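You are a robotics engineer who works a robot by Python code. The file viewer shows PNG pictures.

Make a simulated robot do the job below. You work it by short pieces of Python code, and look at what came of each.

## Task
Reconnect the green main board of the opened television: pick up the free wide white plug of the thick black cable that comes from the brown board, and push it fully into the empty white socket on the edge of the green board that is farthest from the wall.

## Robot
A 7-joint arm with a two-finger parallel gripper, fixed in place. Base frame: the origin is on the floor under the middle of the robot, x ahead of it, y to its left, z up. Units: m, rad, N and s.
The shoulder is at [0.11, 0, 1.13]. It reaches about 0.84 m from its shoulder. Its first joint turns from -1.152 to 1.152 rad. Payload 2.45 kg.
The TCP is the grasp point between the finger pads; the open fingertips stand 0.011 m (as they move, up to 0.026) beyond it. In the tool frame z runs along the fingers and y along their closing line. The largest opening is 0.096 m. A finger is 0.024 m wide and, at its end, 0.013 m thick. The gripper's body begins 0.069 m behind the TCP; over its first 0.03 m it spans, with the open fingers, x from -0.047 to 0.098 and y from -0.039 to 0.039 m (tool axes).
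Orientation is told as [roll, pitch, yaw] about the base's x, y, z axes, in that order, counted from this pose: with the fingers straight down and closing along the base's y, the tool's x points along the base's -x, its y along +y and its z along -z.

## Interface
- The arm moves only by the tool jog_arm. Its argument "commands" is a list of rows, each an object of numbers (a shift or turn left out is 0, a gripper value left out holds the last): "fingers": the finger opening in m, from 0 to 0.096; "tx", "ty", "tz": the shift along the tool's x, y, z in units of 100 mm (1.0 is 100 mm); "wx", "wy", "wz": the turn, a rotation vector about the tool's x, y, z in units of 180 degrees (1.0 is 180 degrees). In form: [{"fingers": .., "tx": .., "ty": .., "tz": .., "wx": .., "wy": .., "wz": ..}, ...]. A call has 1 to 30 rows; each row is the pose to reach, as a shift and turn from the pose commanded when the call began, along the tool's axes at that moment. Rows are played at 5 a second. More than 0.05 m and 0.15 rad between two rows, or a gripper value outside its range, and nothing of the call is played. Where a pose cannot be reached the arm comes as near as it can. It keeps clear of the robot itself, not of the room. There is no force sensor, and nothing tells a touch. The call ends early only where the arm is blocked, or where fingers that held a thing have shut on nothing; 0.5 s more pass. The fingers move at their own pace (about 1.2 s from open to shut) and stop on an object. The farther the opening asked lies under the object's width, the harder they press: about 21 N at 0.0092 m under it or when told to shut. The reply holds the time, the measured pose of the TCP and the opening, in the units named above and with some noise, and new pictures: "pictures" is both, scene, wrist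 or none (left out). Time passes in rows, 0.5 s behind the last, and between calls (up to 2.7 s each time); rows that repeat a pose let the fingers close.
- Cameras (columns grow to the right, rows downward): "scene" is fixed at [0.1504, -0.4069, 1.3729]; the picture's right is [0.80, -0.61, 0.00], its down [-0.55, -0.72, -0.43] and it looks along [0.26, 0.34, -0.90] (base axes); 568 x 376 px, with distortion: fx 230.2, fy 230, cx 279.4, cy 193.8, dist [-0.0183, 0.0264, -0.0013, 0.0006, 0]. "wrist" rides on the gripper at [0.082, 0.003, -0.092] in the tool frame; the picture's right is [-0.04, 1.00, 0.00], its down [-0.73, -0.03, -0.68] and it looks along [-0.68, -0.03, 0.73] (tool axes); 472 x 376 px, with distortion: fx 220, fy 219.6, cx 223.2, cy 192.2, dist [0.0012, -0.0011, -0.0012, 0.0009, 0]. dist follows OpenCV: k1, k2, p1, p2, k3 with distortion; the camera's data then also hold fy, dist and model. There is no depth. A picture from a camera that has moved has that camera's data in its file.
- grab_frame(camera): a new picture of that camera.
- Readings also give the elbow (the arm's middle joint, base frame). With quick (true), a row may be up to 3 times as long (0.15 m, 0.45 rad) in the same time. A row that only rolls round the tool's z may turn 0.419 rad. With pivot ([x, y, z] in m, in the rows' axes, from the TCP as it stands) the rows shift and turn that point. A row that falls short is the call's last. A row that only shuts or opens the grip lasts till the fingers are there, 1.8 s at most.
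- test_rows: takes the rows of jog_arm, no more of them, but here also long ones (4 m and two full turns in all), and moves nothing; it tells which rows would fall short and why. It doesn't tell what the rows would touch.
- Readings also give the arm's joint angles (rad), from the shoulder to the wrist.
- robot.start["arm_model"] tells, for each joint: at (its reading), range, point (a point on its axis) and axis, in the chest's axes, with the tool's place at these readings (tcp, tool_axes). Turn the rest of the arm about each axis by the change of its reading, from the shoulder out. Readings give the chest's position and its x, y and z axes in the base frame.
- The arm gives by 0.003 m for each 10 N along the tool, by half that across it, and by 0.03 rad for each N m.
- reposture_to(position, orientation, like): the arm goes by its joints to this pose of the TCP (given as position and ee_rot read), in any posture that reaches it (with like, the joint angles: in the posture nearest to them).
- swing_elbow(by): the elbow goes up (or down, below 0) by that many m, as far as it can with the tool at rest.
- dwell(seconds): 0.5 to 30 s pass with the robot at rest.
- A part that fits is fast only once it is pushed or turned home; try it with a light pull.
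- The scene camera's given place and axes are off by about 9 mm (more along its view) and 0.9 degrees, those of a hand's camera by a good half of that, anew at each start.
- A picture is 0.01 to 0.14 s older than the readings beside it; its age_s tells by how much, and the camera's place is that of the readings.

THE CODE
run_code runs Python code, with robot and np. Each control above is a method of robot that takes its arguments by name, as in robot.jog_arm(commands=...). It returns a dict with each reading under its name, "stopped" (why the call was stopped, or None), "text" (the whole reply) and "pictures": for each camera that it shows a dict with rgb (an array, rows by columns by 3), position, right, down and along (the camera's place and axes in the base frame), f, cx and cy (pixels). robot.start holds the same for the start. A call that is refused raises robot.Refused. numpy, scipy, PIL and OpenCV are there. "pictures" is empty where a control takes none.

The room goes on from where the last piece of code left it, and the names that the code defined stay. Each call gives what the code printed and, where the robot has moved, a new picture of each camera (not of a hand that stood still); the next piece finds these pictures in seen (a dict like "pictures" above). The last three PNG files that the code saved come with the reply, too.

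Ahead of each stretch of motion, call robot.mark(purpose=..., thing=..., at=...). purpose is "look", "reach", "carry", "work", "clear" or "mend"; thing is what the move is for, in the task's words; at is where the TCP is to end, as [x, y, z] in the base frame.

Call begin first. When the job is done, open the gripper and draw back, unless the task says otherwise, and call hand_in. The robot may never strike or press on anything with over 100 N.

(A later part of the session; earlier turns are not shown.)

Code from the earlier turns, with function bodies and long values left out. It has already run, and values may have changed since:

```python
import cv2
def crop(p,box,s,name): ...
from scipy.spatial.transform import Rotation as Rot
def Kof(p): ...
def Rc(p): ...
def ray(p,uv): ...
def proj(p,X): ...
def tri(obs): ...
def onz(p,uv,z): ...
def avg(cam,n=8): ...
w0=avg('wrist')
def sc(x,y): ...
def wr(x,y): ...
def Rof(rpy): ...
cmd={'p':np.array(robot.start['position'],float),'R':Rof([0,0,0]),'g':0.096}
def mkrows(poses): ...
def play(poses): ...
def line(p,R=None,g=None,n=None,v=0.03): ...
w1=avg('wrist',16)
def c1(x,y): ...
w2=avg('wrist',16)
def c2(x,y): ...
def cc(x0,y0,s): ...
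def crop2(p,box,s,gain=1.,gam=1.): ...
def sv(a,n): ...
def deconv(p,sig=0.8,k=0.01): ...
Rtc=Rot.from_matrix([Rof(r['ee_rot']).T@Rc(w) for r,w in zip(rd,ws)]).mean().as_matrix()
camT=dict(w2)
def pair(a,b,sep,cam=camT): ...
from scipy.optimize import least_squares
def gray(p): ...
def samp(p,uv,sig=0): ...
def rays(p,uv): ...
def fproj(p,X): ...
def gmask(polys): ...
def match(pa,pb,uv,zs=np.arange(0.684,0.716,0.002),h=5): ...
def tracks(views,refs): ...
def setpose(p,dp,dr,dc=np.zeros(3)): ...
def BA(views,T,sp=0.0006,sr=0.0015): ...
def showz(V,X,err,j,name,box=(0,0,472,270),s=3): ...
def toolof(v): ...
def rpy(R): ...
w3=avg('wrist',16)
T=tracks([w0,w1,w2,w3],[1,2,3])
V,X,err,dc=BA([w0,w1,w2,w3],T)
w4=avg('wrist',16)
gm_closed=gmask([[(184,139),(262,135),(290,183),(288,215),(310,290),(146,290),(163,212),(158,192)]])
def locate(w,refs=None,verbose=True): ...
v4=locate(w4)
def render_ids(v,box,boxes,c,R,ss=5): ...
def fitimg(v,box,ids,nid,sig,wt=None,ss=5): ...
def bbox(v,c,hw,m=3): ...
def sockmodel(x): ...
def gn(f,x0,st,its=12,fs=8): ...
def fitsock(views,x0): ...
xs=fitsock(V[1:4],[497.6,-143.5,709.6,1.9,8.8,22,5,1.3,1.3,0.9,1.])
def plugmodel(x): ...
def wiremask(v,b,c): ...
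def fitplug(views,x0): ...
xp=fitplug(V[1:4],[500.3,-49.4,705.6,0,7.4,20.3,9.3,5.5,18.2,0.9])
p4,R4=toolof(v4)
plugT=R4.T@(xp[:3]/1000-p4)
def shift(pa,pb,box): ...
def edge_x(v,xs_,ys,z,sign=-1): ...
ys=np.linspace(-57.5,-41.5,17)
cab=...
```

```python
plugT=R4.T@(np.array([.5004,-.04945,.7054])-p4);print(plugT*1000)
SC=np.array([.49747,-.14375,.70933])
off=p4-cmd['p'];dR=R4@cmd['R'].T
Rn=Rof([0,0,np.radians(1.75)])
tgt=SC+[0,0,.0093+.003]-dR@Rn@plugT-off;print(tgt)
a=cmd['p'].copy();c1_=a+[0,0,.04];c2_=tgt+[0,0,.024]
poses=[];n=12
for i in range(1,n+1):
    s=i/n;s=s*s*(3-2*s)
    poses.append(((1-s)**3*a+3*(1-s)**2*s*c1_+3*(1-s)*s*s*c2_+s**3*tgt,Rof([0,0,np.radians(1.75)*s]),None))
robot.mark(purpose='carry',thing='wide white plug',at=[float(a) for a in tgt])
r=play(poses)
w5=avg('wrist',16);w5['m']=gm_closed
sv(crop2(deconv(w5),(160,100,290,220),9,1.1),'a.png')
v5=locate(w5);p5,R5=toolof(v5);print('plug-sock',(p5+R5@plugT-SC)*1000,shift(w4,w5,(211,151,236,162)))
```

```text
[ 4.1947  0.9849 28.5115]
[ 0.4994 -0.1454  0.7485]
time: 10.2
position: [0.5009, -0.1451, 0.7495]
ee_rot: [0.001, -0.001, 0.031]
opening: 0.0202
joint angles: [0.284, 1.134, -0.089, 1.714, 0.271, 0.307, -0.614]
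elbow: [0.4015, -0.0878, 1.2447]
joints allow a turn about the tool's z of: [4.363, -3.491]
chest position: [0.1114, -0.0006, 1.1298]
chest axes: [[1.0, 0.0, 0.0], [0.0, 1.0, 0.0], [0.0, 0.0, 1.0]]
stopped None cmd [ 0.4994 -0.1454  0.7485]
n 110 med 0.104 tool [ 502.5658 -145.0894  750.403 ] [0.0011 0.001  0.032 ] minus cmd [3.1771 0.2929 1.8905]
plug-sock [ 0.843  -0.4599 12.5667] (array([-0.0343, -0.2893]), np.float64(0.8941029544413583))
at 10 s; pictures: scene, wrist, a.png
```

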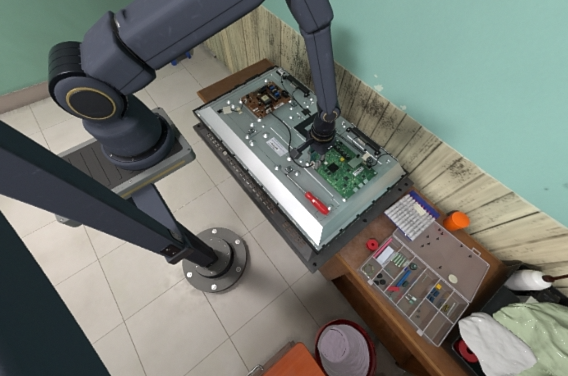

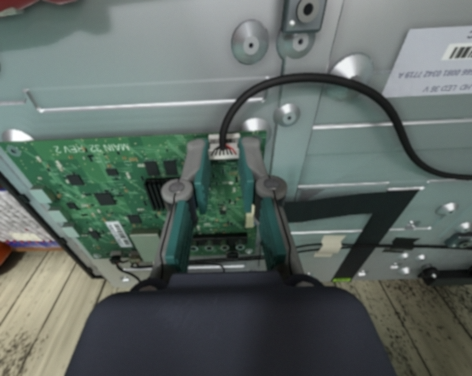

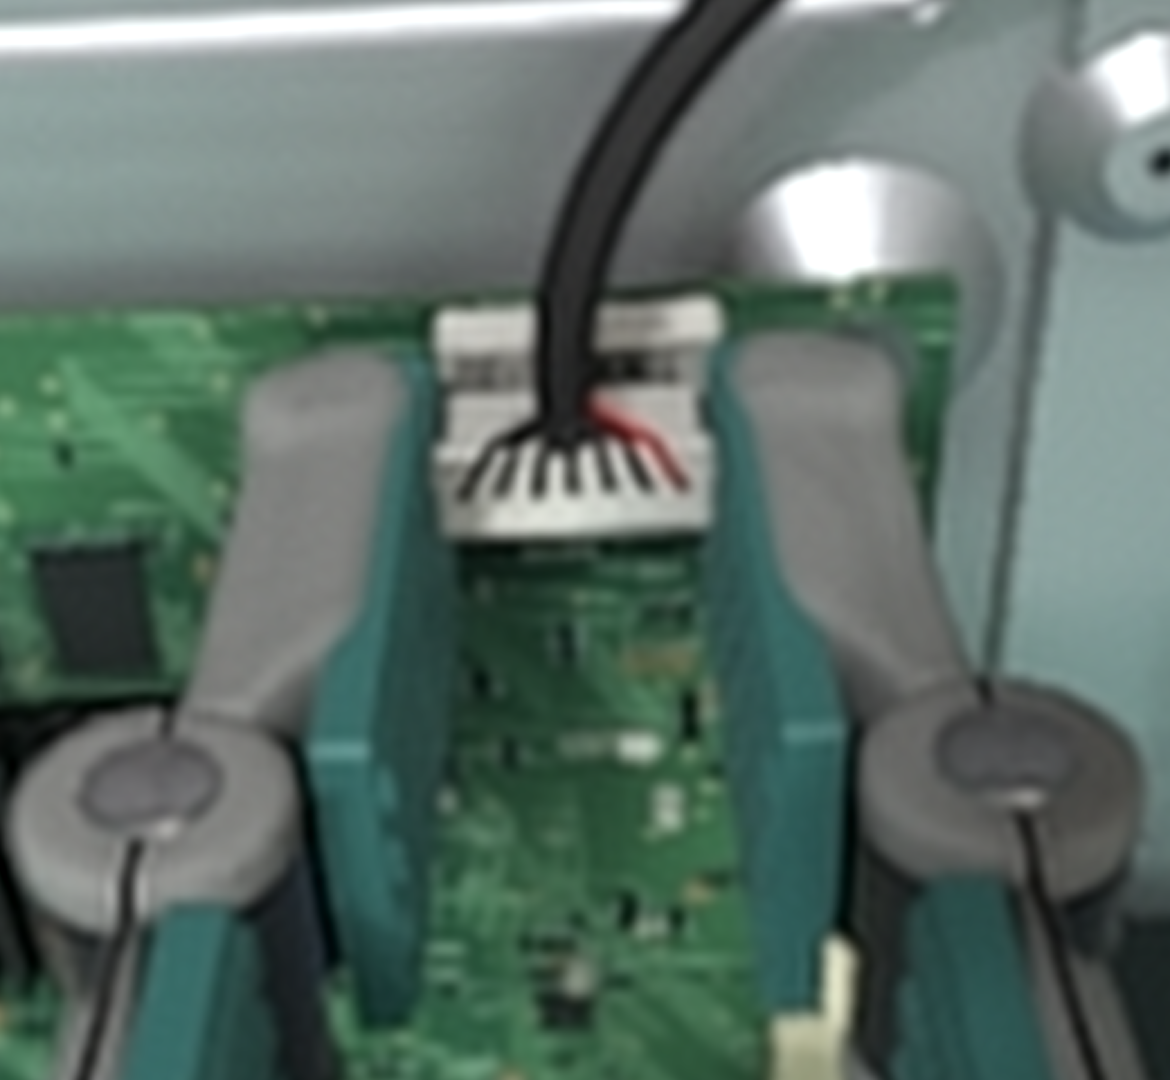

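```python
views=[w0,w1,w2,w3,w4,w5]
T=tracks(views,[1,2,3,5]);T=[t for t in T if set(t)!={3,4}];print(len(T))
V,X,err,dc=BA(views,T)
T=[t for t,e in zip(T,err) if e<1.0]
V,X,err,dc=BA(views,T)
Rtc2=Rtc@Rot.from_rotvec(dc).as_matrix();camT.update(right=Rtc2[:,0],down=Rtc2[:,1],along=Rtc2[:,2])
for v in V:
    p,R=toolof(v);print(p,rpy(R))
xs=fitsock(V[1:4],xs);xp=fitplug(V[1:4],[500.3,-49.4,705.6,0,7.4,20.3,9.3,5.5,18.2,0.9])
lab=(X[:,0]<.47)&(X[:,1]>-.03)&(X[:,1]<.04)&(err<.3);pcb=(X[:,0]>.495)&(X[:,0]<.54)&(X[:,1]<-.12)&(X[:,1]>-.26)&(err<.3)
print('label z',np.percentile(X[lab,2],[25,50,75]),'pcb z',np.percentile(X[pcb,2],[10,25,50,75]))
sv(np.hstack([crop2(deconv(w),(200,128,248,168),15,1.1) for w in(w4,w5)]),'b.png')
```

```text
886
0 323 med 0.311 dp [-0.14 -0.02  0.29] dr [-0.   -0.65  0.99]
1 584 med 0.094 dp [ 0.32  0.71 -0.41] dr [0.45 0.78 0.68]
2 586 med 0.089 dp [-0.6  -1.01 -0.82] dr [ 1.34  0.36 -1.67]
3 536 med 0.071 dp [0.11 0.07 0.13] dr [-0.11 -0.55 -0.15]
4 492 med 0.076 dp [-0.01  0.2   0.48] dr [-0.29  0.17  0.56]
5 376 med 0.083 dp [0.32 0.05 0.33] dr [-0.82 -0.08 -0.43]
dc [1.0997 6.1256 6.4294]
0 286 med 0.26 dp [-0.14 -0.02  0.3 ] dr [ 0.02 -0.5   1.03]
1 550 med 0.088 dp [ 0.31  0.7  -0.41] dr [0.48 0.74 0.7 ]
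2 557 med 0.084 dp [-0.61 -1.   -0.82] dr [ 1.32  0.31 -1.69]
3 504 med 0.068 dp [0.12 0.07 0.13] dr [-0.13 -0.57 -0.18]
4 460 med 0.07 dp [-0.    0.2   0.48] dr [-0.31  0.16  0.53]
5 359 med 0.077 dp [0.31 0.05 0.33] dr [-0.82 -0.11 -0.43]
dc [0.865  6.1014 6.4692]
[ 0.3413 -0.3634  0.9648] [-0.     -0.002  -0.0008]
[ 0.4784 -0.1244  0.7773] [-0.001   0.0004  0.0003]
[ 0.494  -0.0502  0.7637] [-0.0021  0.0011  0.0006]
[ 0.5045 -0.0505  0.7344] [-0.0016  0.0016  0.0005]
[ 0.5045 -0.0504  0.7336] [-0.0017  0.001   0.0006]
[ 0.5023 -0.1452  0.75  ] [0.0016 0.0002 0.0323]
[ 496.7626 -143.7546  709.0288    1.8194    8.0488   21.2365    5.1262    1.119     1.2055    0.8936    1.7372] 8.980022750342819
[500.0425 -49.7173 705.015    1.1425   6.9778  19.7865  10.7881   3.4481  18.5906   0.7369] 8.098161269826257
label z [0.6955 0.6955 0.6956] pcb z [0.7034 0.7038 0.704  0.7046]
at 10 s; pictures: a.png, b.png
```

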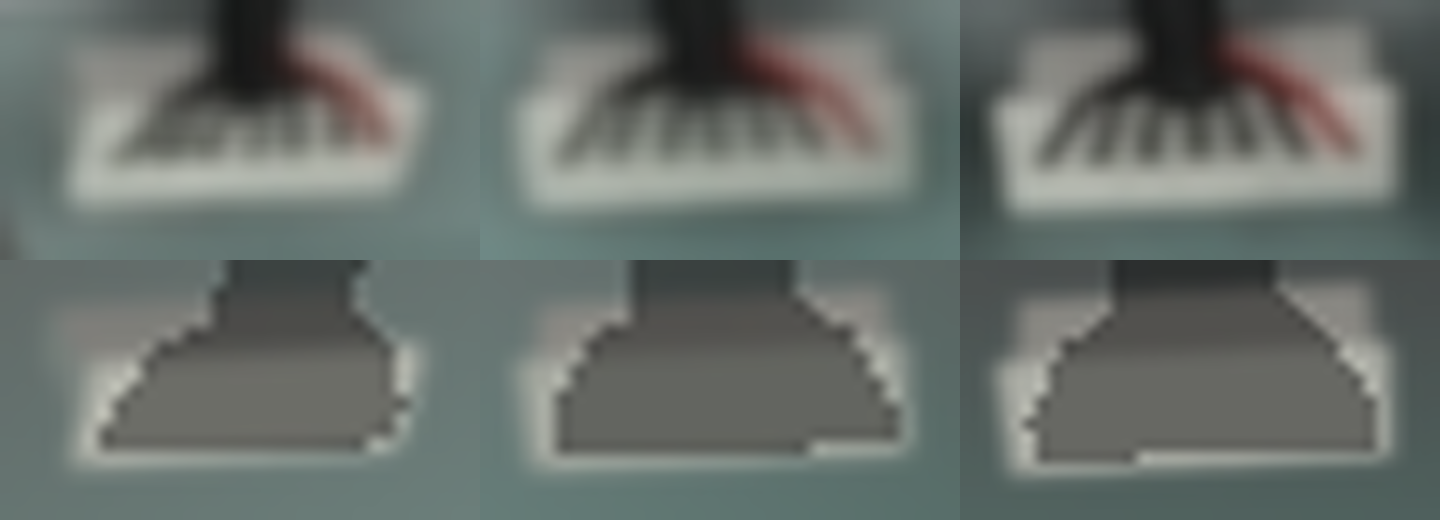

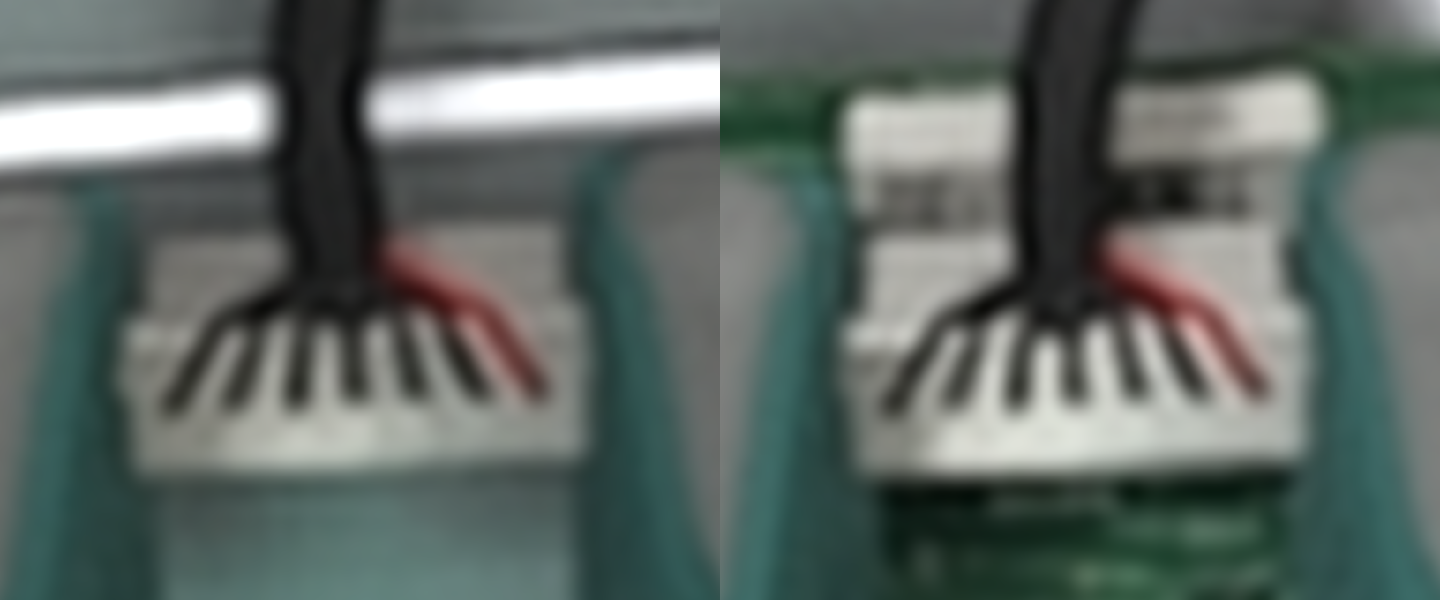

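```python
p4,R4=toolof(V[4]);p5,R5=toolof(V[5])
plugT=R4.T@(np.array([.49993,-.04957,.7050])-p4);print(plugT*1000)
SC=np.array([.4968,-.14375,.70903])
def rel(v):
    p,R=toolof(v);return (p+R@(plugT+[0,0,.0093])-SC)*1000
e=rel(V[5]);print('plug bottom - socket mouth',e)
print(edge_x(V[5],np.arange(491,495,.01),np.r_[np.linspace(-152,-147.5,6),np.linspace(-140,-135.5,6)],703.9,1),[edge_x(v,np.arange(491,495,.01),np.linspace(-152,-135.5,17),703.9,1) for v in V[1:5]])
tgt=cmd['p']+(np.array([0,0,0.7])-e)/1000
robot.mark(purpose='carry',thing='wide white plug',at=[float(a) for a in tgt])
r=play(line(tgt,n=2))
def look(name='a.png'):
    w=avg('wrist',16);w['m']=gm_closed;v=locate(w);print('rel',rel(v),'slip',shift(w5,w,(211,151,236,157)))
    sv(np.hstack([crop2(deconv(q),(200,128,248,168),15,1.1) for q in(w5,w)]),name);return v
v6=look()
```

```text
[ 4.5452  0.8887 28.6074]
plug bottom - socket mouth [ 0.9692 -0.694   3.0807]
(np.float64(2.0), np.float64(492.83)) [(np.float64(1.98), np.float64(492.73)), (np.float64(1.73), np.float64(492.73)), (np.float64(2.21), np.float64(492.65)), (np.float64(2.64), np.float64(492.69))]
time: 10.9
position: [0.5008, -0.1435, 0.7468]
ee_rot: [0.001, -0.001, 0.033]
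opening: 0.0202
joint angles: [0.286, 1.138, -0.087, 1.716, 0.272, 0.3, -0.614]
elbow: [0.3998, -0.0866, 1.242]
joints allow a turn about the tool's z of: [4.363, -3.491]
chest position: [0.1114, -0.0006, 1.1298]
chest axes: [[1.0, 0.0, 0.0], [0.0, 1.0, 0.0], [0.0, 0.0, 1.0]]
stopped None cmd [ 0.4984 -0.1447  0.7461]
n 312 med 0.081 tool [ 501.1381 -144.1702  747.854 ] [0.002  0.0003 0.033 ] minus cmd [2.7186 0.5181 1.7223]
rel [-0.2475  0.3936  0.9198] slip (array([-0.0074,  0.0108]), np.float64(0.9991252069193408))
at 11 s; pictures: scene, wrist, a.png
```

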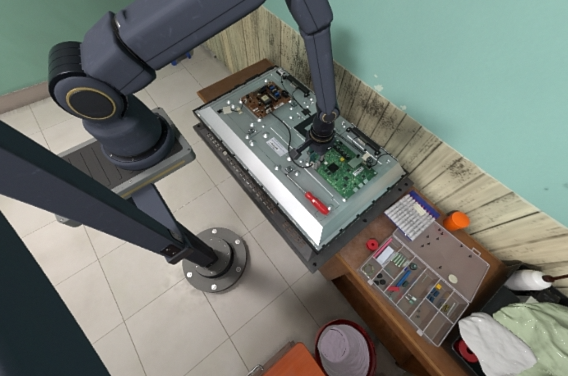

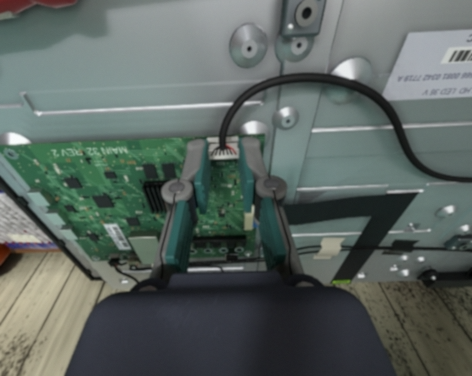

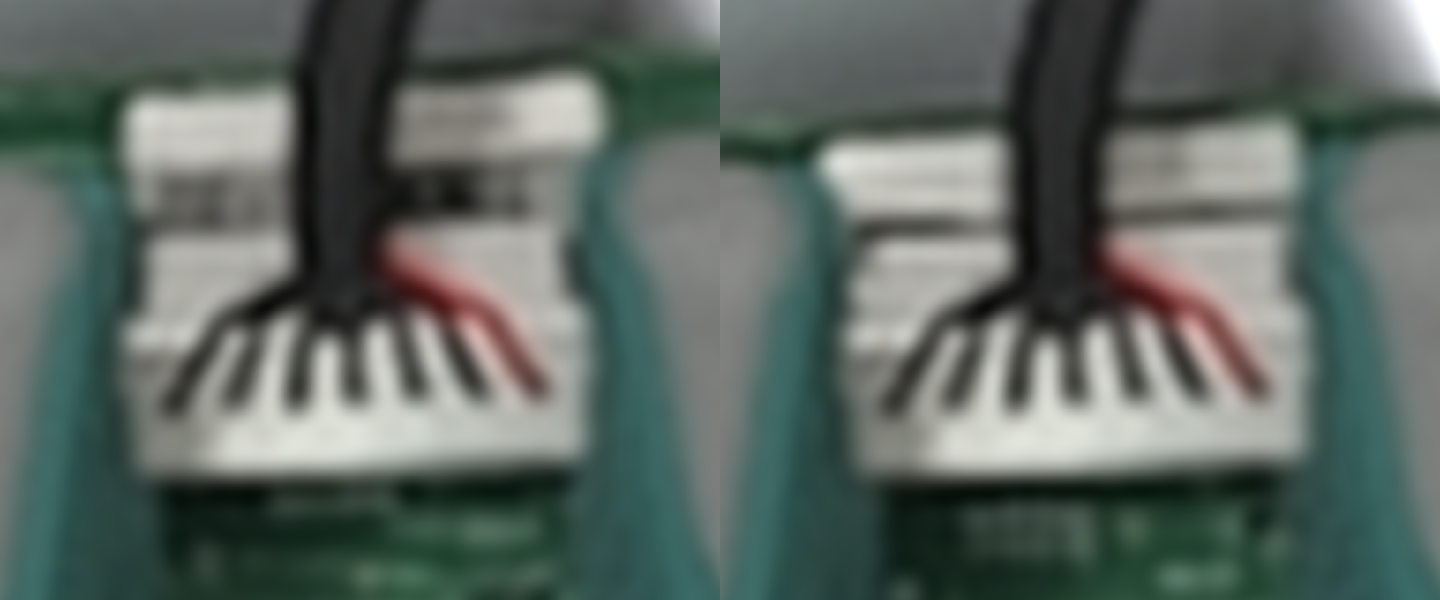

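```python
a=cmd['p']+np.array([0.22,-0.35,-0.3])/1000
poses=[(a+[0,0,-d/1000],cmd['R'],None) for d in(0,0.8,2.0,3.4)]
robot.mark(purpose='work',thing='wide white plug into the empty white socket',at=[float(x) for x in poses[-1][0]])
r=play(poses)
v7=look()
```

```text
time: 11.9
position: [0.5012, -0.1436, 0.7423]
ee_rot: [0.001, 0.001, 0.033]
opening: 0.0202
joint angles: [0.286, 1.15, -0.086, 1.705, 0.272, 0.298, -0.614]
elbow: [0.4023, -0.0906, 1.2339]
joints allow a turn about the tool's z of: [4.363, -3.491]
chest position: [0.1114, -0.0006, 1.1298]
chest axes: [[1.0, 0.0, 0.0], [0.0, 1.0, 0.0], [0.0, 0.0, 1.0]]
stopped None cmd [ 0.4986 -0.145   0.7424]
n 297 med 0.086 tool [ 501.7359 -144.5369  743.762 ] [0.002  0.0009 0.0329] minus cmd [3.0964 0.5013 1.3303]
rel [ 0.3264  0.0249 -3.1693] slip (array([0.0003, 0.0191]), np.float64(0.9988146779073358))
at 12 s; pictures: scene, wrist, a.png
```

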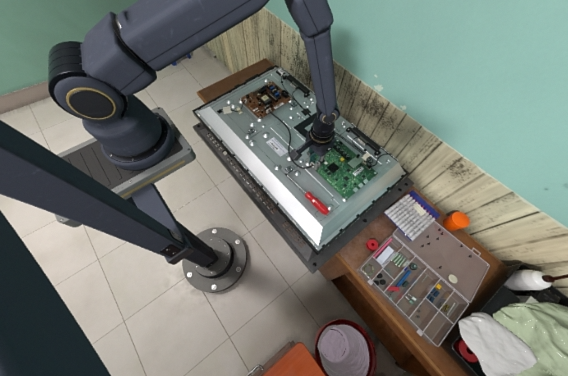

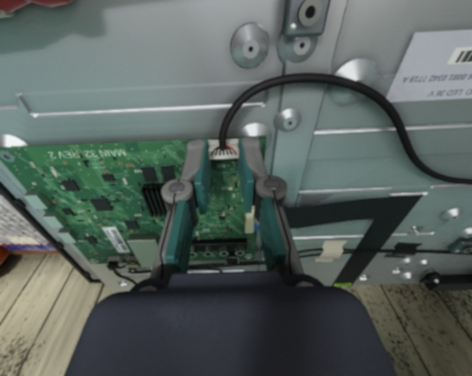

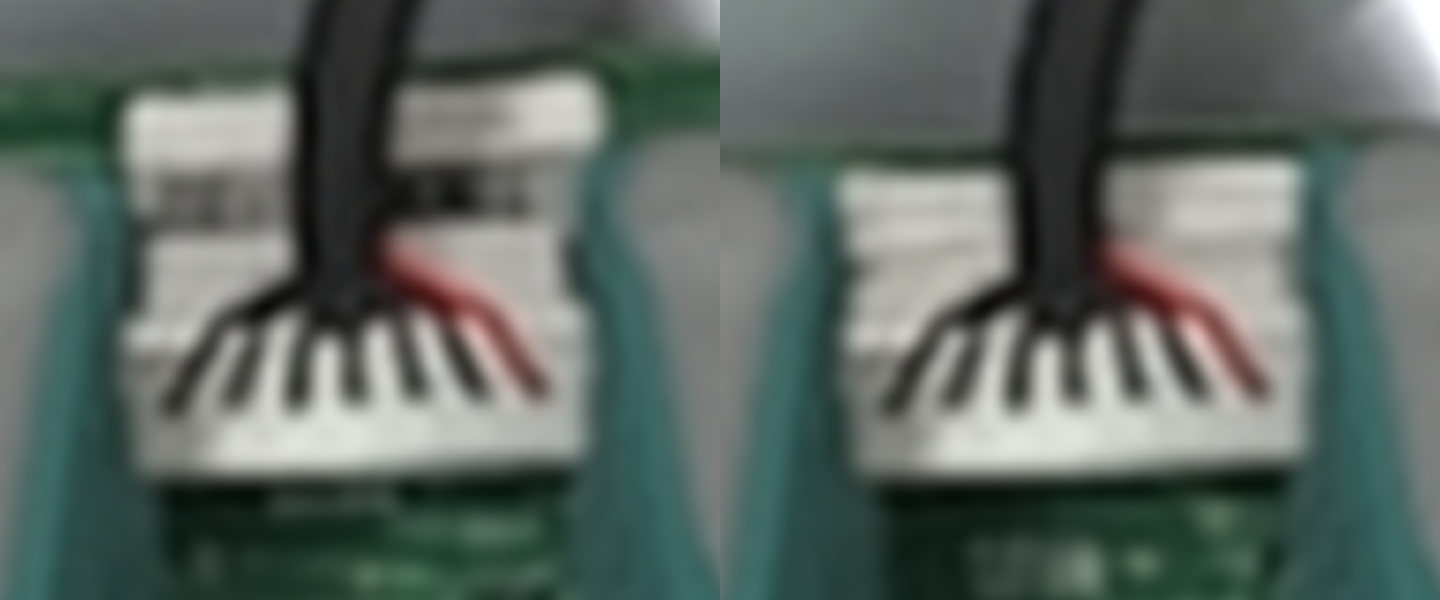

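```python
a=cmd['p']+np.array([-0.2,0,0])/1000;zin=a[2]
poses=[(a+[0,0,-d/1000],cmd['R'],None) for d in(1.2,2.6,4.0,5.4,6.5)]
robot.mark(purpose='work',thing='wide white plug into the empty white socket',at=[float(x) for x in poses[-1][0]])
r=play(poses)
v8=look()
```

```text
time: 13.1
position: [0.5013, -0.1437, 0.7419]
ee_rot: [0.002, 0.001, 0.031]
opening: 0.0202
joint angles: [0.286, 1.154, -0.086, 1.702, 0.271, 0.302, -0.613]
elbow: [0.4023, -0.0906, 1.2339]
joints allow a turn about the tool's z of: [4.363, -3.491]
chest position: [0.1111, -0.0005, 1.1298]
chest axes: [[1.0, 0.0, 0.0003], [0.0, 1.0, -0.0001], [-0.0003, 0.0001, 1.0]]
stopped None cmd [ 0.4984 -0.145   0.7359]
n 301 med 0.078 tool [ 501.8141 -144.6267  743.4   ] [0.0026 0.0022 0.0328] minus cmd [3.3746 0.4116 7.4682]
rel [ 0.3551 -0.0403 -3.5247] slip (array([-0.0003,  0.0068]), np.float64(0.9988748963154198))
at 13 s; pictures: scene, wrist, a.png
```

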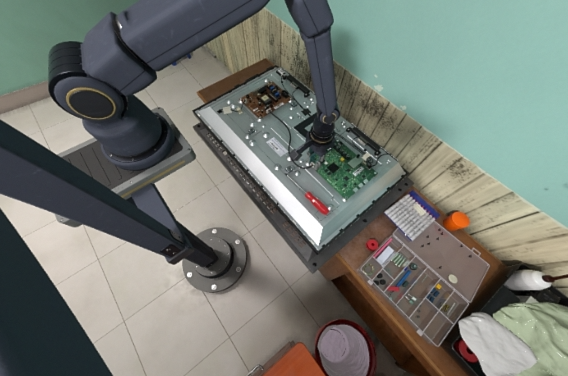

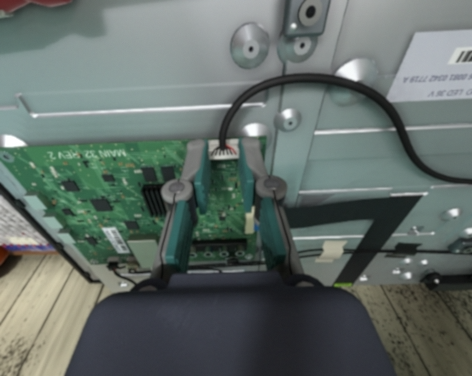

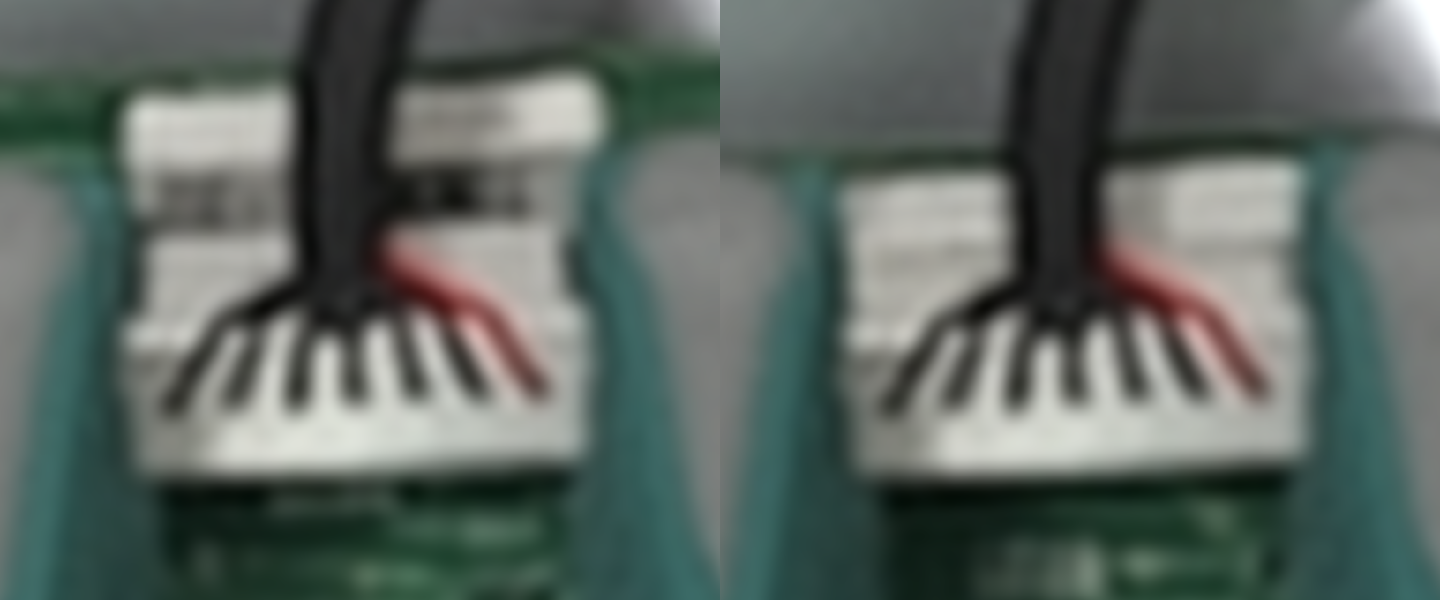

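```python
def sockmodel2(x,fl,ph,npin=7,pitch=2.5):
    cx,cy,cz,yaw,D,W,H,t,ty,sig,pe=x
    bx,c,R,sig=sockmodel(x)
    bx[4]=((-D/2+.1,-W/2+.1,-H),(D/2-.1,W/2-.1,-fl),(6,6,6))
    del bx[5]
    for i in range(npin):
        y=(i-(npin-1)/2)*pitch;bx.append(((-.32,y-.32,-H),(.32,y+.32,-ph),(7,9,7)))
    return bx,c,R,sig
vs=V[1:5];bxs=[bbox(v,xs[:3]/1000,np.array([.0044,.011,.005]),2) for v in vs]
def cost(fl,ph,n,pi,img=False):
    bx,c,R,sig=sockmodel2(xs,fl,ph,n,pi);o=[fitimg(v,b,render_ids(v,b,bx,c,R),10,sig) for v,b in zip(vs,bxs)]
    return [a[1] for a in o] if img else np.array([np.mean(a[0]**2) for a in o])
for n,pi in[(7,2.5),(8,2.0),(8,2.2),(9,2.0),(9,1.9),(10,1.7),(12,1.5)]:print(n,pi,cost(4,1.2,n,pi))
best=min([(cost(4,1.2,n,pi).sum(),n,pi) for n in(7,8,9,10) for pi in np.arange(14,17.1,.5)/(n-1)]);print(best)
for fl in(2.5,3,3.5,4,4.5,5):print(fl,[round(cost(fl,ph,*best[1:]).sum(),1) for ph in(.3,.8,1.3,1.8,2.3)])
sv(np.vstack([crop2(deconv(v,.85,.004),(b[0],b[1],b[0]+52,b[1]+22),20) for v,b in zip(vs[:3],bxs)]),'a.png')
```

```text
7 2.5 [71.1405 65.3667 75.0509 70.9256]
8 2.0 [68.0948 62.6971 73.1207 67.9893]
8 2.2 [70.0201 64.4933 72.6264 69.1295]
9 2.0 [70.2029 63.147  72.4085 68.8019]
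9 1.9 [68.3427 63.6613 72.3349 68.7606]
10 1.7 [67.6165 61.9226 71.4189 68.2793]
12 1.5 [69.1402 62.4264 71.6435 68.3175]
(np.float64(270.02841053406485), 10, np.float64(1.7222222222222223))
2.5 [np.float64(356.1), np.float64(334.2), np.float64(315.8), np.float64(299.8), np.float64(295.7)]
3 [np.float64(327.2), np.float64(306.6), np.float64(291.6), np.float64(282.7), np.float64(284.2)]
3.5 [np.float64(302.8), np.float64(284.8), np.float64(275.9), np.float64(274.5), np.float64(281.2)]
4 [np.float64(284.4), np.float64(272.0), np.float64(271.0), np.float64(275.0), np.float64(283.2)]
4.5 [np.float64(278.9), np.float64(272.6), np.float64(275.4), np.float64(280.1), np.float64(285.9)]
5 [np.float64(279.8), np.float64(279.0), np.float64(279.0), np.float64(281.3), np.float64(284.4)]
at 13 s; pictures: a.png
```

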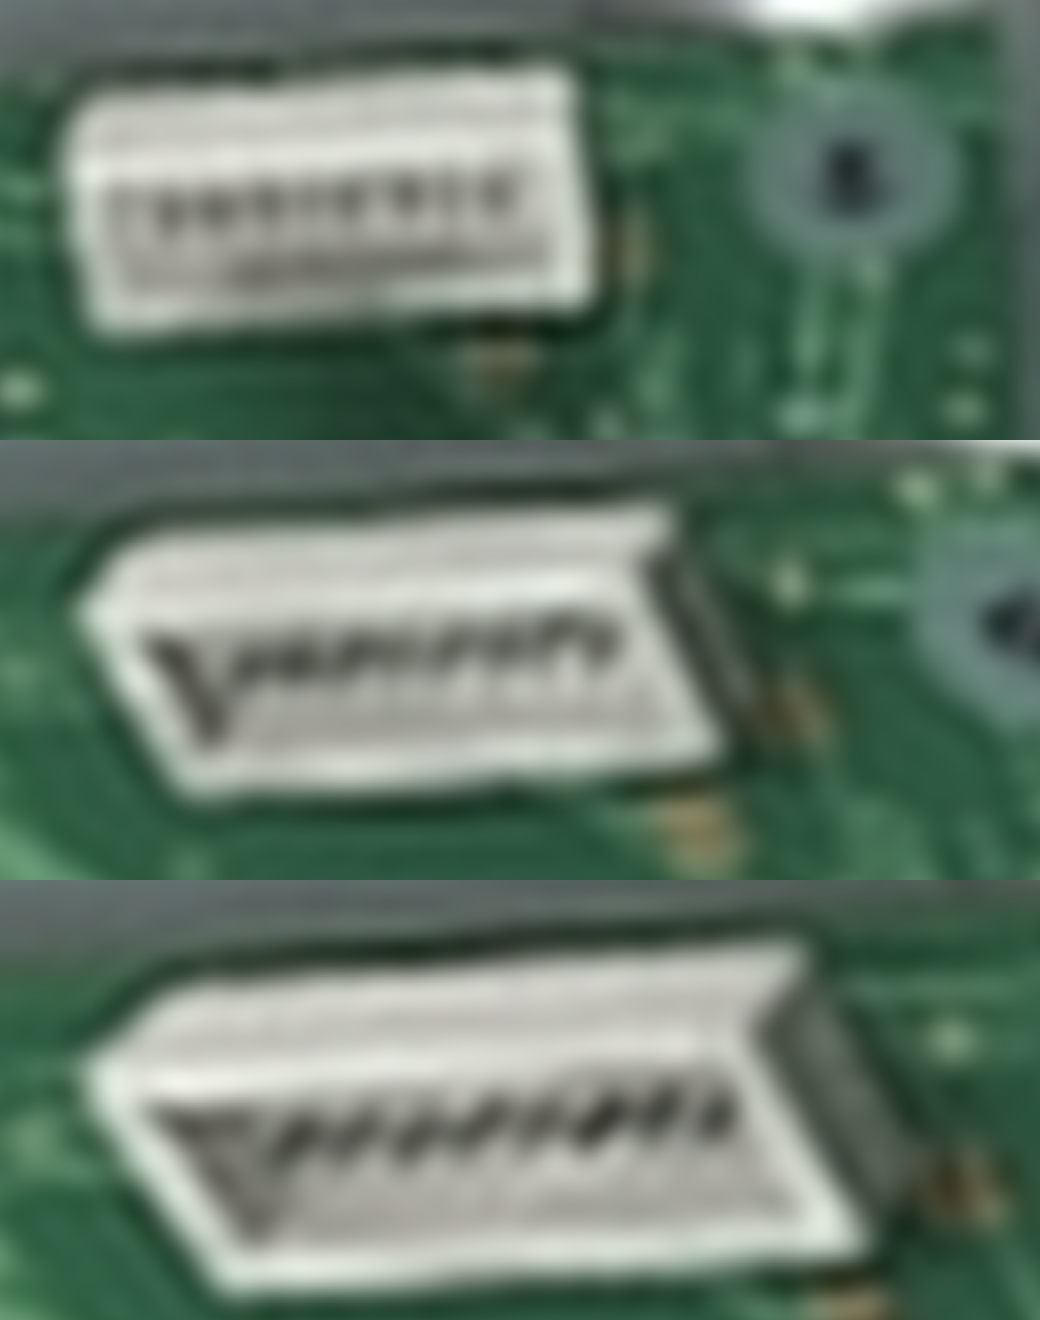

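```python
tgt=cmd['p'].copy();tgt[2]=0.7432
robot.mark(purpose='work',thing='wide white plug (light pull to check it holds)',at=[float(x) for x in tgt])
r=play(line(tgt,n=4))
v9=look()
print(shift(v8,v9,(262,60,310,125)),shift(v8,v9,(60,145,150,200)),shift(v7,v9,(60,145,150,200)))
```

```text
time: 14.2
position: [0.5002, -0.144, 0.7439]
ee_rot: [0.002, -0.001, 0.033]
opening: 0.0202
joint angles: [0.288, 1.147, -0.084, 1.712, 0.269, 0.295, -0.614]
elbow: [0.4029, -0.0861, 1.236]
joints allow a turn about the tool's z of: [4.363, -3.491]
chest position: [0.1114, -0.0006, 1.1298]
chest axes: [[1.0, 0.0, 0.0], [0.0, 1.0, 0.0], [0.0, 0.0, 1.0]]
stopped None cmd [ 0.4984 -0.145   0.7432]
n 313 med 0.079 tool [ 500.692  -144.4902  744.685 ] [0.0022 0.0005 0.0329] minus cmd [2.2525 0.5481 1.485 ]
rel [-0.7001  0.0814 -2.2482] slip (array([-0.0107,  0.0098]), np.float64(0.9993287055460495))
(array([-0.8779,  0.5795]), np.float64(0.9954849571037)) (array([1.0738, 0.0604]), np.float64(0.9873898374128958)) (array([0.9336, 0.3997]), np.float64(0.9840955671754962))
at 14 s; pictures: scene, wrist, a.png
```

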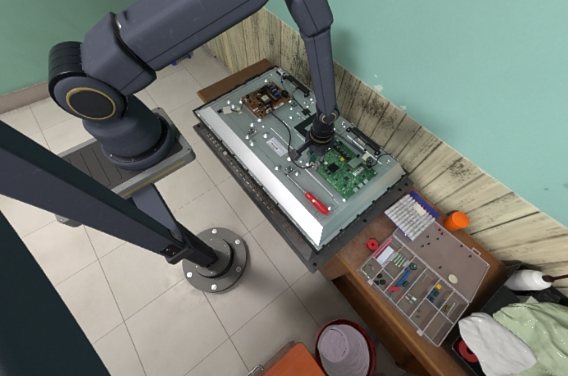

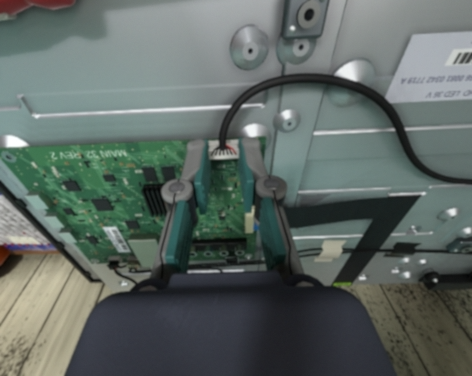

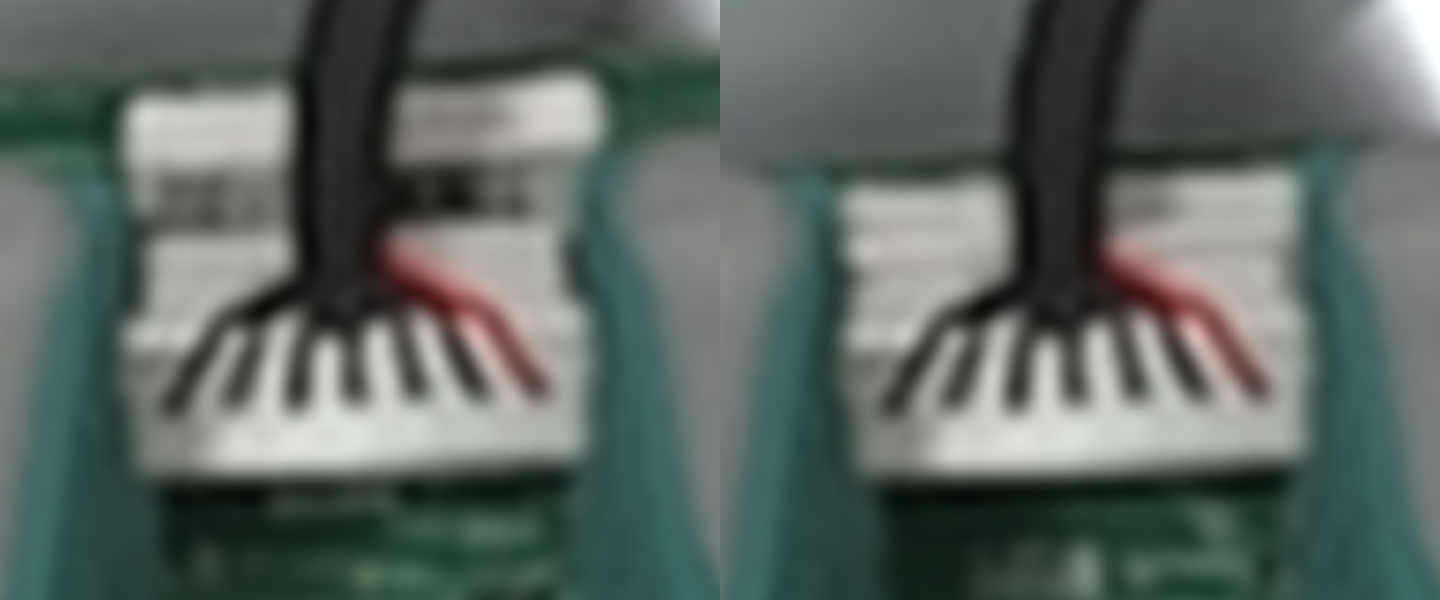

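```python
x0,y0=cmd['p'][:2]
poses=[(np.array(p),cmd['R'],None) for p in[(x0+.0003,y0,.7455),(x0+.0003,y0,.7490),(x0,y0,.7515),(.4982,y0,.7505),(.49815,y0,.7480),(.49815,y0,.7463)]]
robot.mark(purpose='mend',thing='wide white plug (lift clear and set it to the socket again)',at=[float(x) for x in poses[-1][0]])
r=play(poses)
v10=look()
```

```text
time: 15.7
position: [0.5004, -0.1445, 0.7459]
ee_rot: [0.002, -0.001, 0.033]
opening: 0.0202
joint angles: [0.274, 1.141, -0.105, 1.714, 0.325, 0.304, -0.66]
elbow: [0.4021, -0.0861, 1.2365]
joints allow a turn about the tool's z of: [4.363, -3.491]
chest position: [0.1114, -0.0006, 1.1298]
chest axes: [[1.0, 0.0, 0.0], [0.0, 1.0, 0.0], [0.0, 0.0, 1.0]]
stopped None cmd [ 0.4982 -0.145   0.7463]
n 298 med 0.073 tool [ 500.976  -145.0615  747.1451] [0.0022 0.0004 0.0331] minus cmd [ 2.826  -0.0232  0.8451]
rel [-0.4123 -0.4892  0.2114] slip (array([-0.0023,  0.0132]), np.float64(0.9994599167293472))
at 16 s; pictures: scene, wrist, a.png
```

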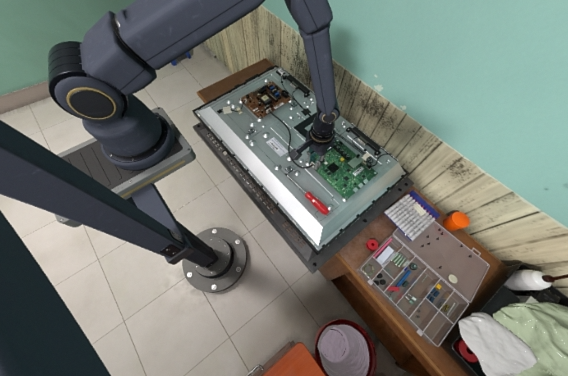

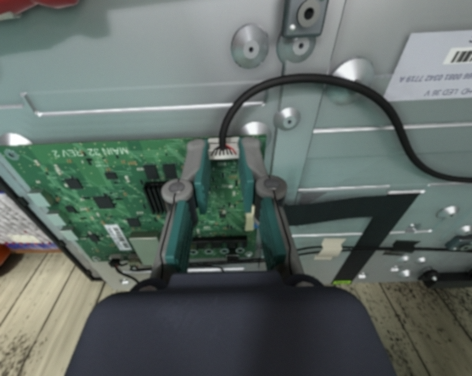

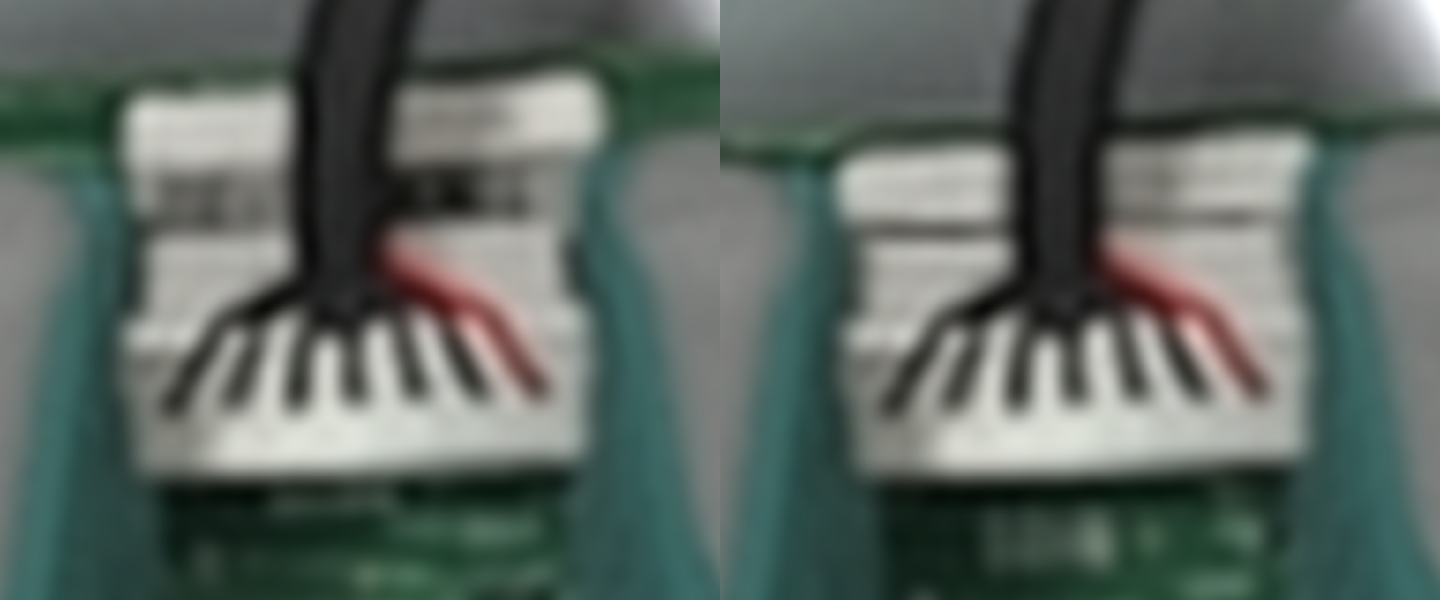

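```python
a=cmd['p']+np.array([0.2,0.45,0])/1000
poses=[(a+[0,0,-d/1000],cmd['R'],None) for d in(0,1.0,2.6,4.6)]
robot.mark(purpose='work',thing='wide white plug into the empty white socket',at=[float(x) for x in poses[-1][0]])
r=play(poses)
v11=look()
```

```text
time: 16.7
position: [0.4998, -0.1444, 0.7422]
ee_rot: [0.002, 0.001, 0.033]
opening: 0.0202
joint angles: [0.274, 1.152, -0.103, 1.707, 0.325, 0.302, -0.66]
elbow: [0.4044, -0.0852, 1.2352]
joints allow a turn about the tool's z of: [4.363, -3.491]
chest position: [0.1113, -0.0006, 1.1298]
chest axes: [[1.0, 0.0, 0.0001], [0.0, 1.0, 0.0], [-0.0001, 0.0, 1.0]]
stopped None cmd [ 0.4984 -0.1446  0.7417]
n 304 med 0.08 tool [ 500.8182 -144.7586  743.6531] [0.0024 0.0015 0.0328] minus cmd [ 2.4682 -0.1703  1.9531]
rel [-0.6152 -0.1815 -3.275 ] slip (array([0.0018, 0.0031]), np.float64(0.9985015222694226))
at 17 s; pictures: scene, wrist, a.png
```

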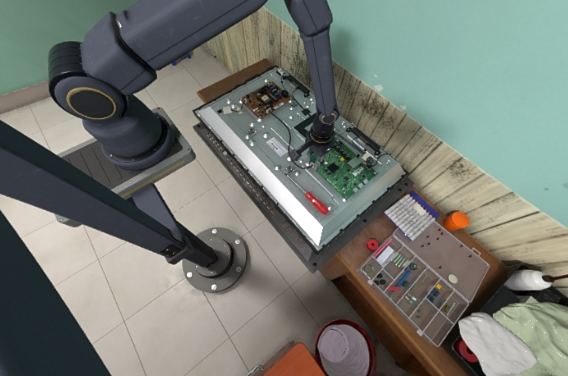

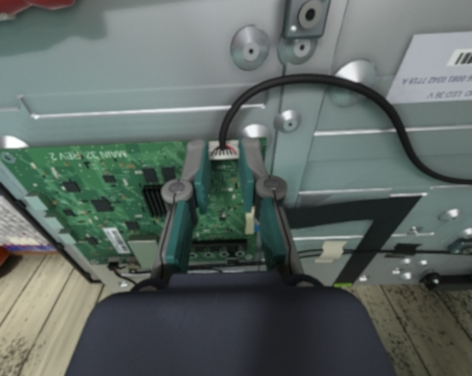

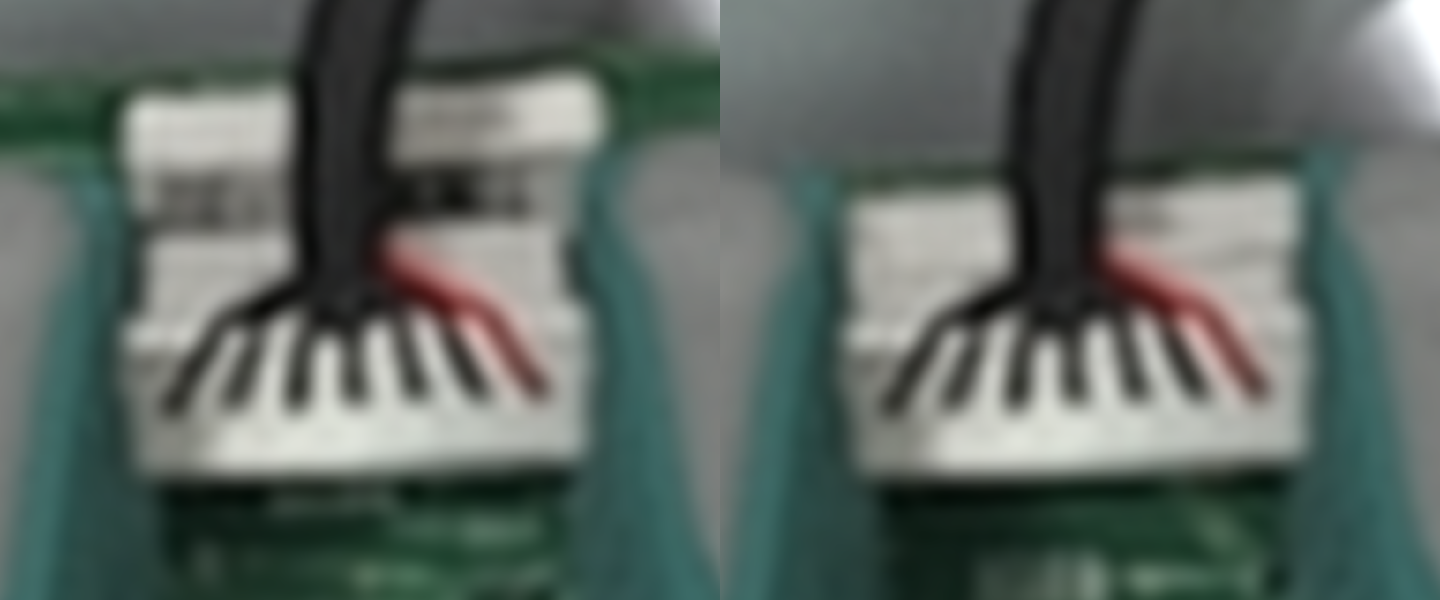

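```python
a=cmd['p']+np.array([0.4,0.1,0])/1000
poses=[(a+[0,0,-d/1000],cmd['R'],None) for d in(1,3,5,7,8.5,8.5)]
robot.mark(purpose='work',thing='wide white plug into the empty white socket',at=[float(x) for x in poses[-1][0]])
r=play(poses)
v12=look()
for v in(v7,v8,v9,v10,v11,v12):print(shift(w5,v,(166,182,188,197)),shift(w5,v,(260,179,283,194)),shift(w5,v,(211,151,236,157)))
```

```text
time: 18.0
position: [0.4998, -0.1445, 0.7426]
ee_rot: [0.0, 0.007, 0.031]
opening: 0.0202
joint angles: [0.271, 1.155, -0.106, 1.7, 0.323, 0.307, -0.654]
elbow: [0.4013, -0.0868, 1.2343]
joints allow a turn about the tool's z of: [4.363, -3.491]
chest position: [0.111, -0.0005, 1.1298]
chest axes: [[1.0, 0.0, 0.0004], [0.0, 1.0, -0.0001], [-0.0004, 0.0001, 1.0]]
stopped None cmd [ 0.4988 -0.1445  0.7332]
n 301 med 0.078 tool [ 501.4761 -144.6676  743.2982] [0.0019 0.005  0.0321] minus cmd [ 2.7261 -0.1794 10.0982]
rel [-0.0859 -0.1096 -3.6144] slip (array([0.0008, 0.0583]), np.float64(0.9963296024317909))
(array([-0.0124, -0.0187]), np.float64(0.997643681442472)) (array([-0.006 ,  0.0181]), np.float64(0.9988283696292974)) (array([0.0003, 0.0191]), np.float64(0.9988146779073358))
(array([-0.0053, -0.02  ]), np.float64(0.9972425747938971)) (array([-0.0001,  0.0134]), np.float64(0.9989662910822025)) (array([-0.0003,  0.0068]), np.float64(0.9988748963154198))
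(array([-0.0147, -0.0164]), np.float64(0.9979328144406663)) (array([-0.0106,  0.018 ]), np.float64(0.9991896531561886)) (array([-0.0107,  0.0098]), np.float64(0.9993287055460495))
(array([-0.0088, -0.0006]), np.float64(0.9992465833647377)) (array([-0.0073,  0.0063]), np.float64(0.9994133166084256)) (array([-0.0023,  0.0132]), np.float64(0.9994599167293472))
(array([-0.0232, -0.0189]), np.float64(0.9974392712644243)) (array([0.0128, 0.0327]), np.float64(0.9970599556138132)) (array([0.0018, 0.0031]), np.float64(0.9985015222694226))
(array([-0.0278, -0.0258]), np.float64(0.997103223806711)) (array([0.0294, 0.027 ]), np.float64(0.9970429994160503)) (array([0.0008, 0.0583]), np.float64(0.9963296024317909))
at 18 s; pictures: scene, wrist, a.png
```

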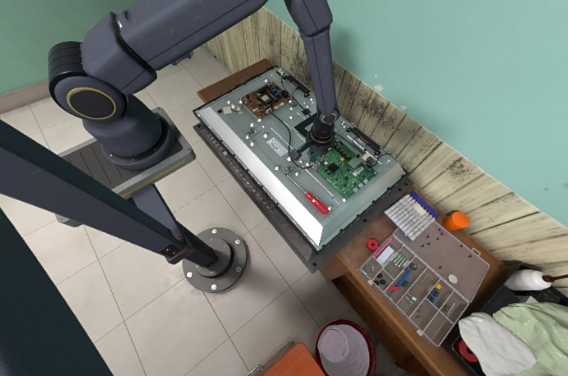

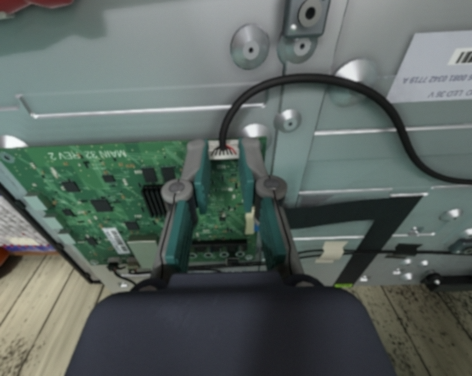

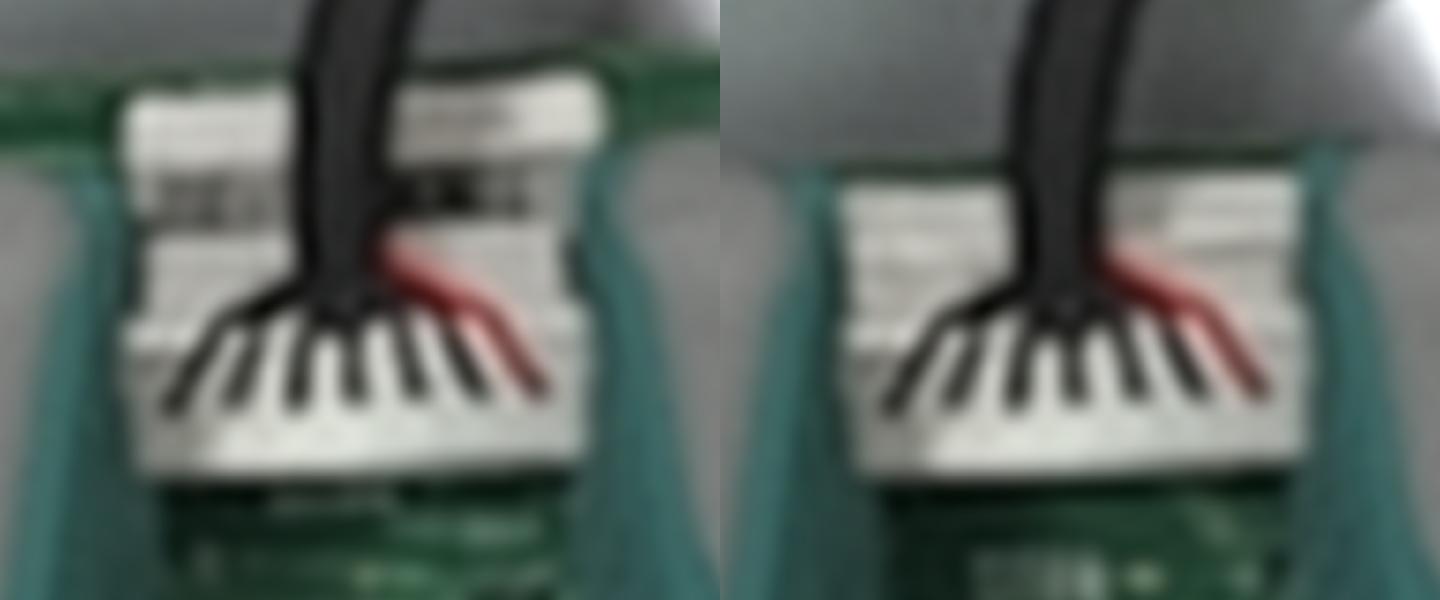

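```python
tgt=cmd['p'].copy();tgt[2]=0.7431
robot.mark(purpose='work',thing='wide white plug (light pull to check it holds)',at=[float(x) for x in tgt])
r=play(line(tgt,n=5))
v13=look()
```

```text
time: 19.3
position: [0.5002, -0.1445, 0.7436]
ee_rot: [0.002, 0.001, 0.034]
opening: 0.0202
joint angles: [0.274, 1.148, -0.101, 1.709, 0.321, 0.3, -0.656]
elbow: [0.401, -0.0875, 1.2368]
joints allow a turn about the tool's z of: [4.363, -3.491]
chest position: [0.1114, -0.0006, 1.1298]
chest axes: [[1.0, 0.0, 0.0], [0.0, 1.0, 0.0], [0.0, 0.0, 1.0]]
stopped None cmd [ 0.4988 -0.1445  0.7431]
n 296 med 0.08 tool [ 501.2904 -144.4656  744.5245] [0.0021 0.0004 0.0331] minus cmd [2.5404 0.0226 1.4245]
rel [-0.098   0.1001 -2.4093] slip (array([-0.0032,  0.0084]), np.float64(0.999111875990811))
at 19 s; pictures: scene, wrist, a.png
```

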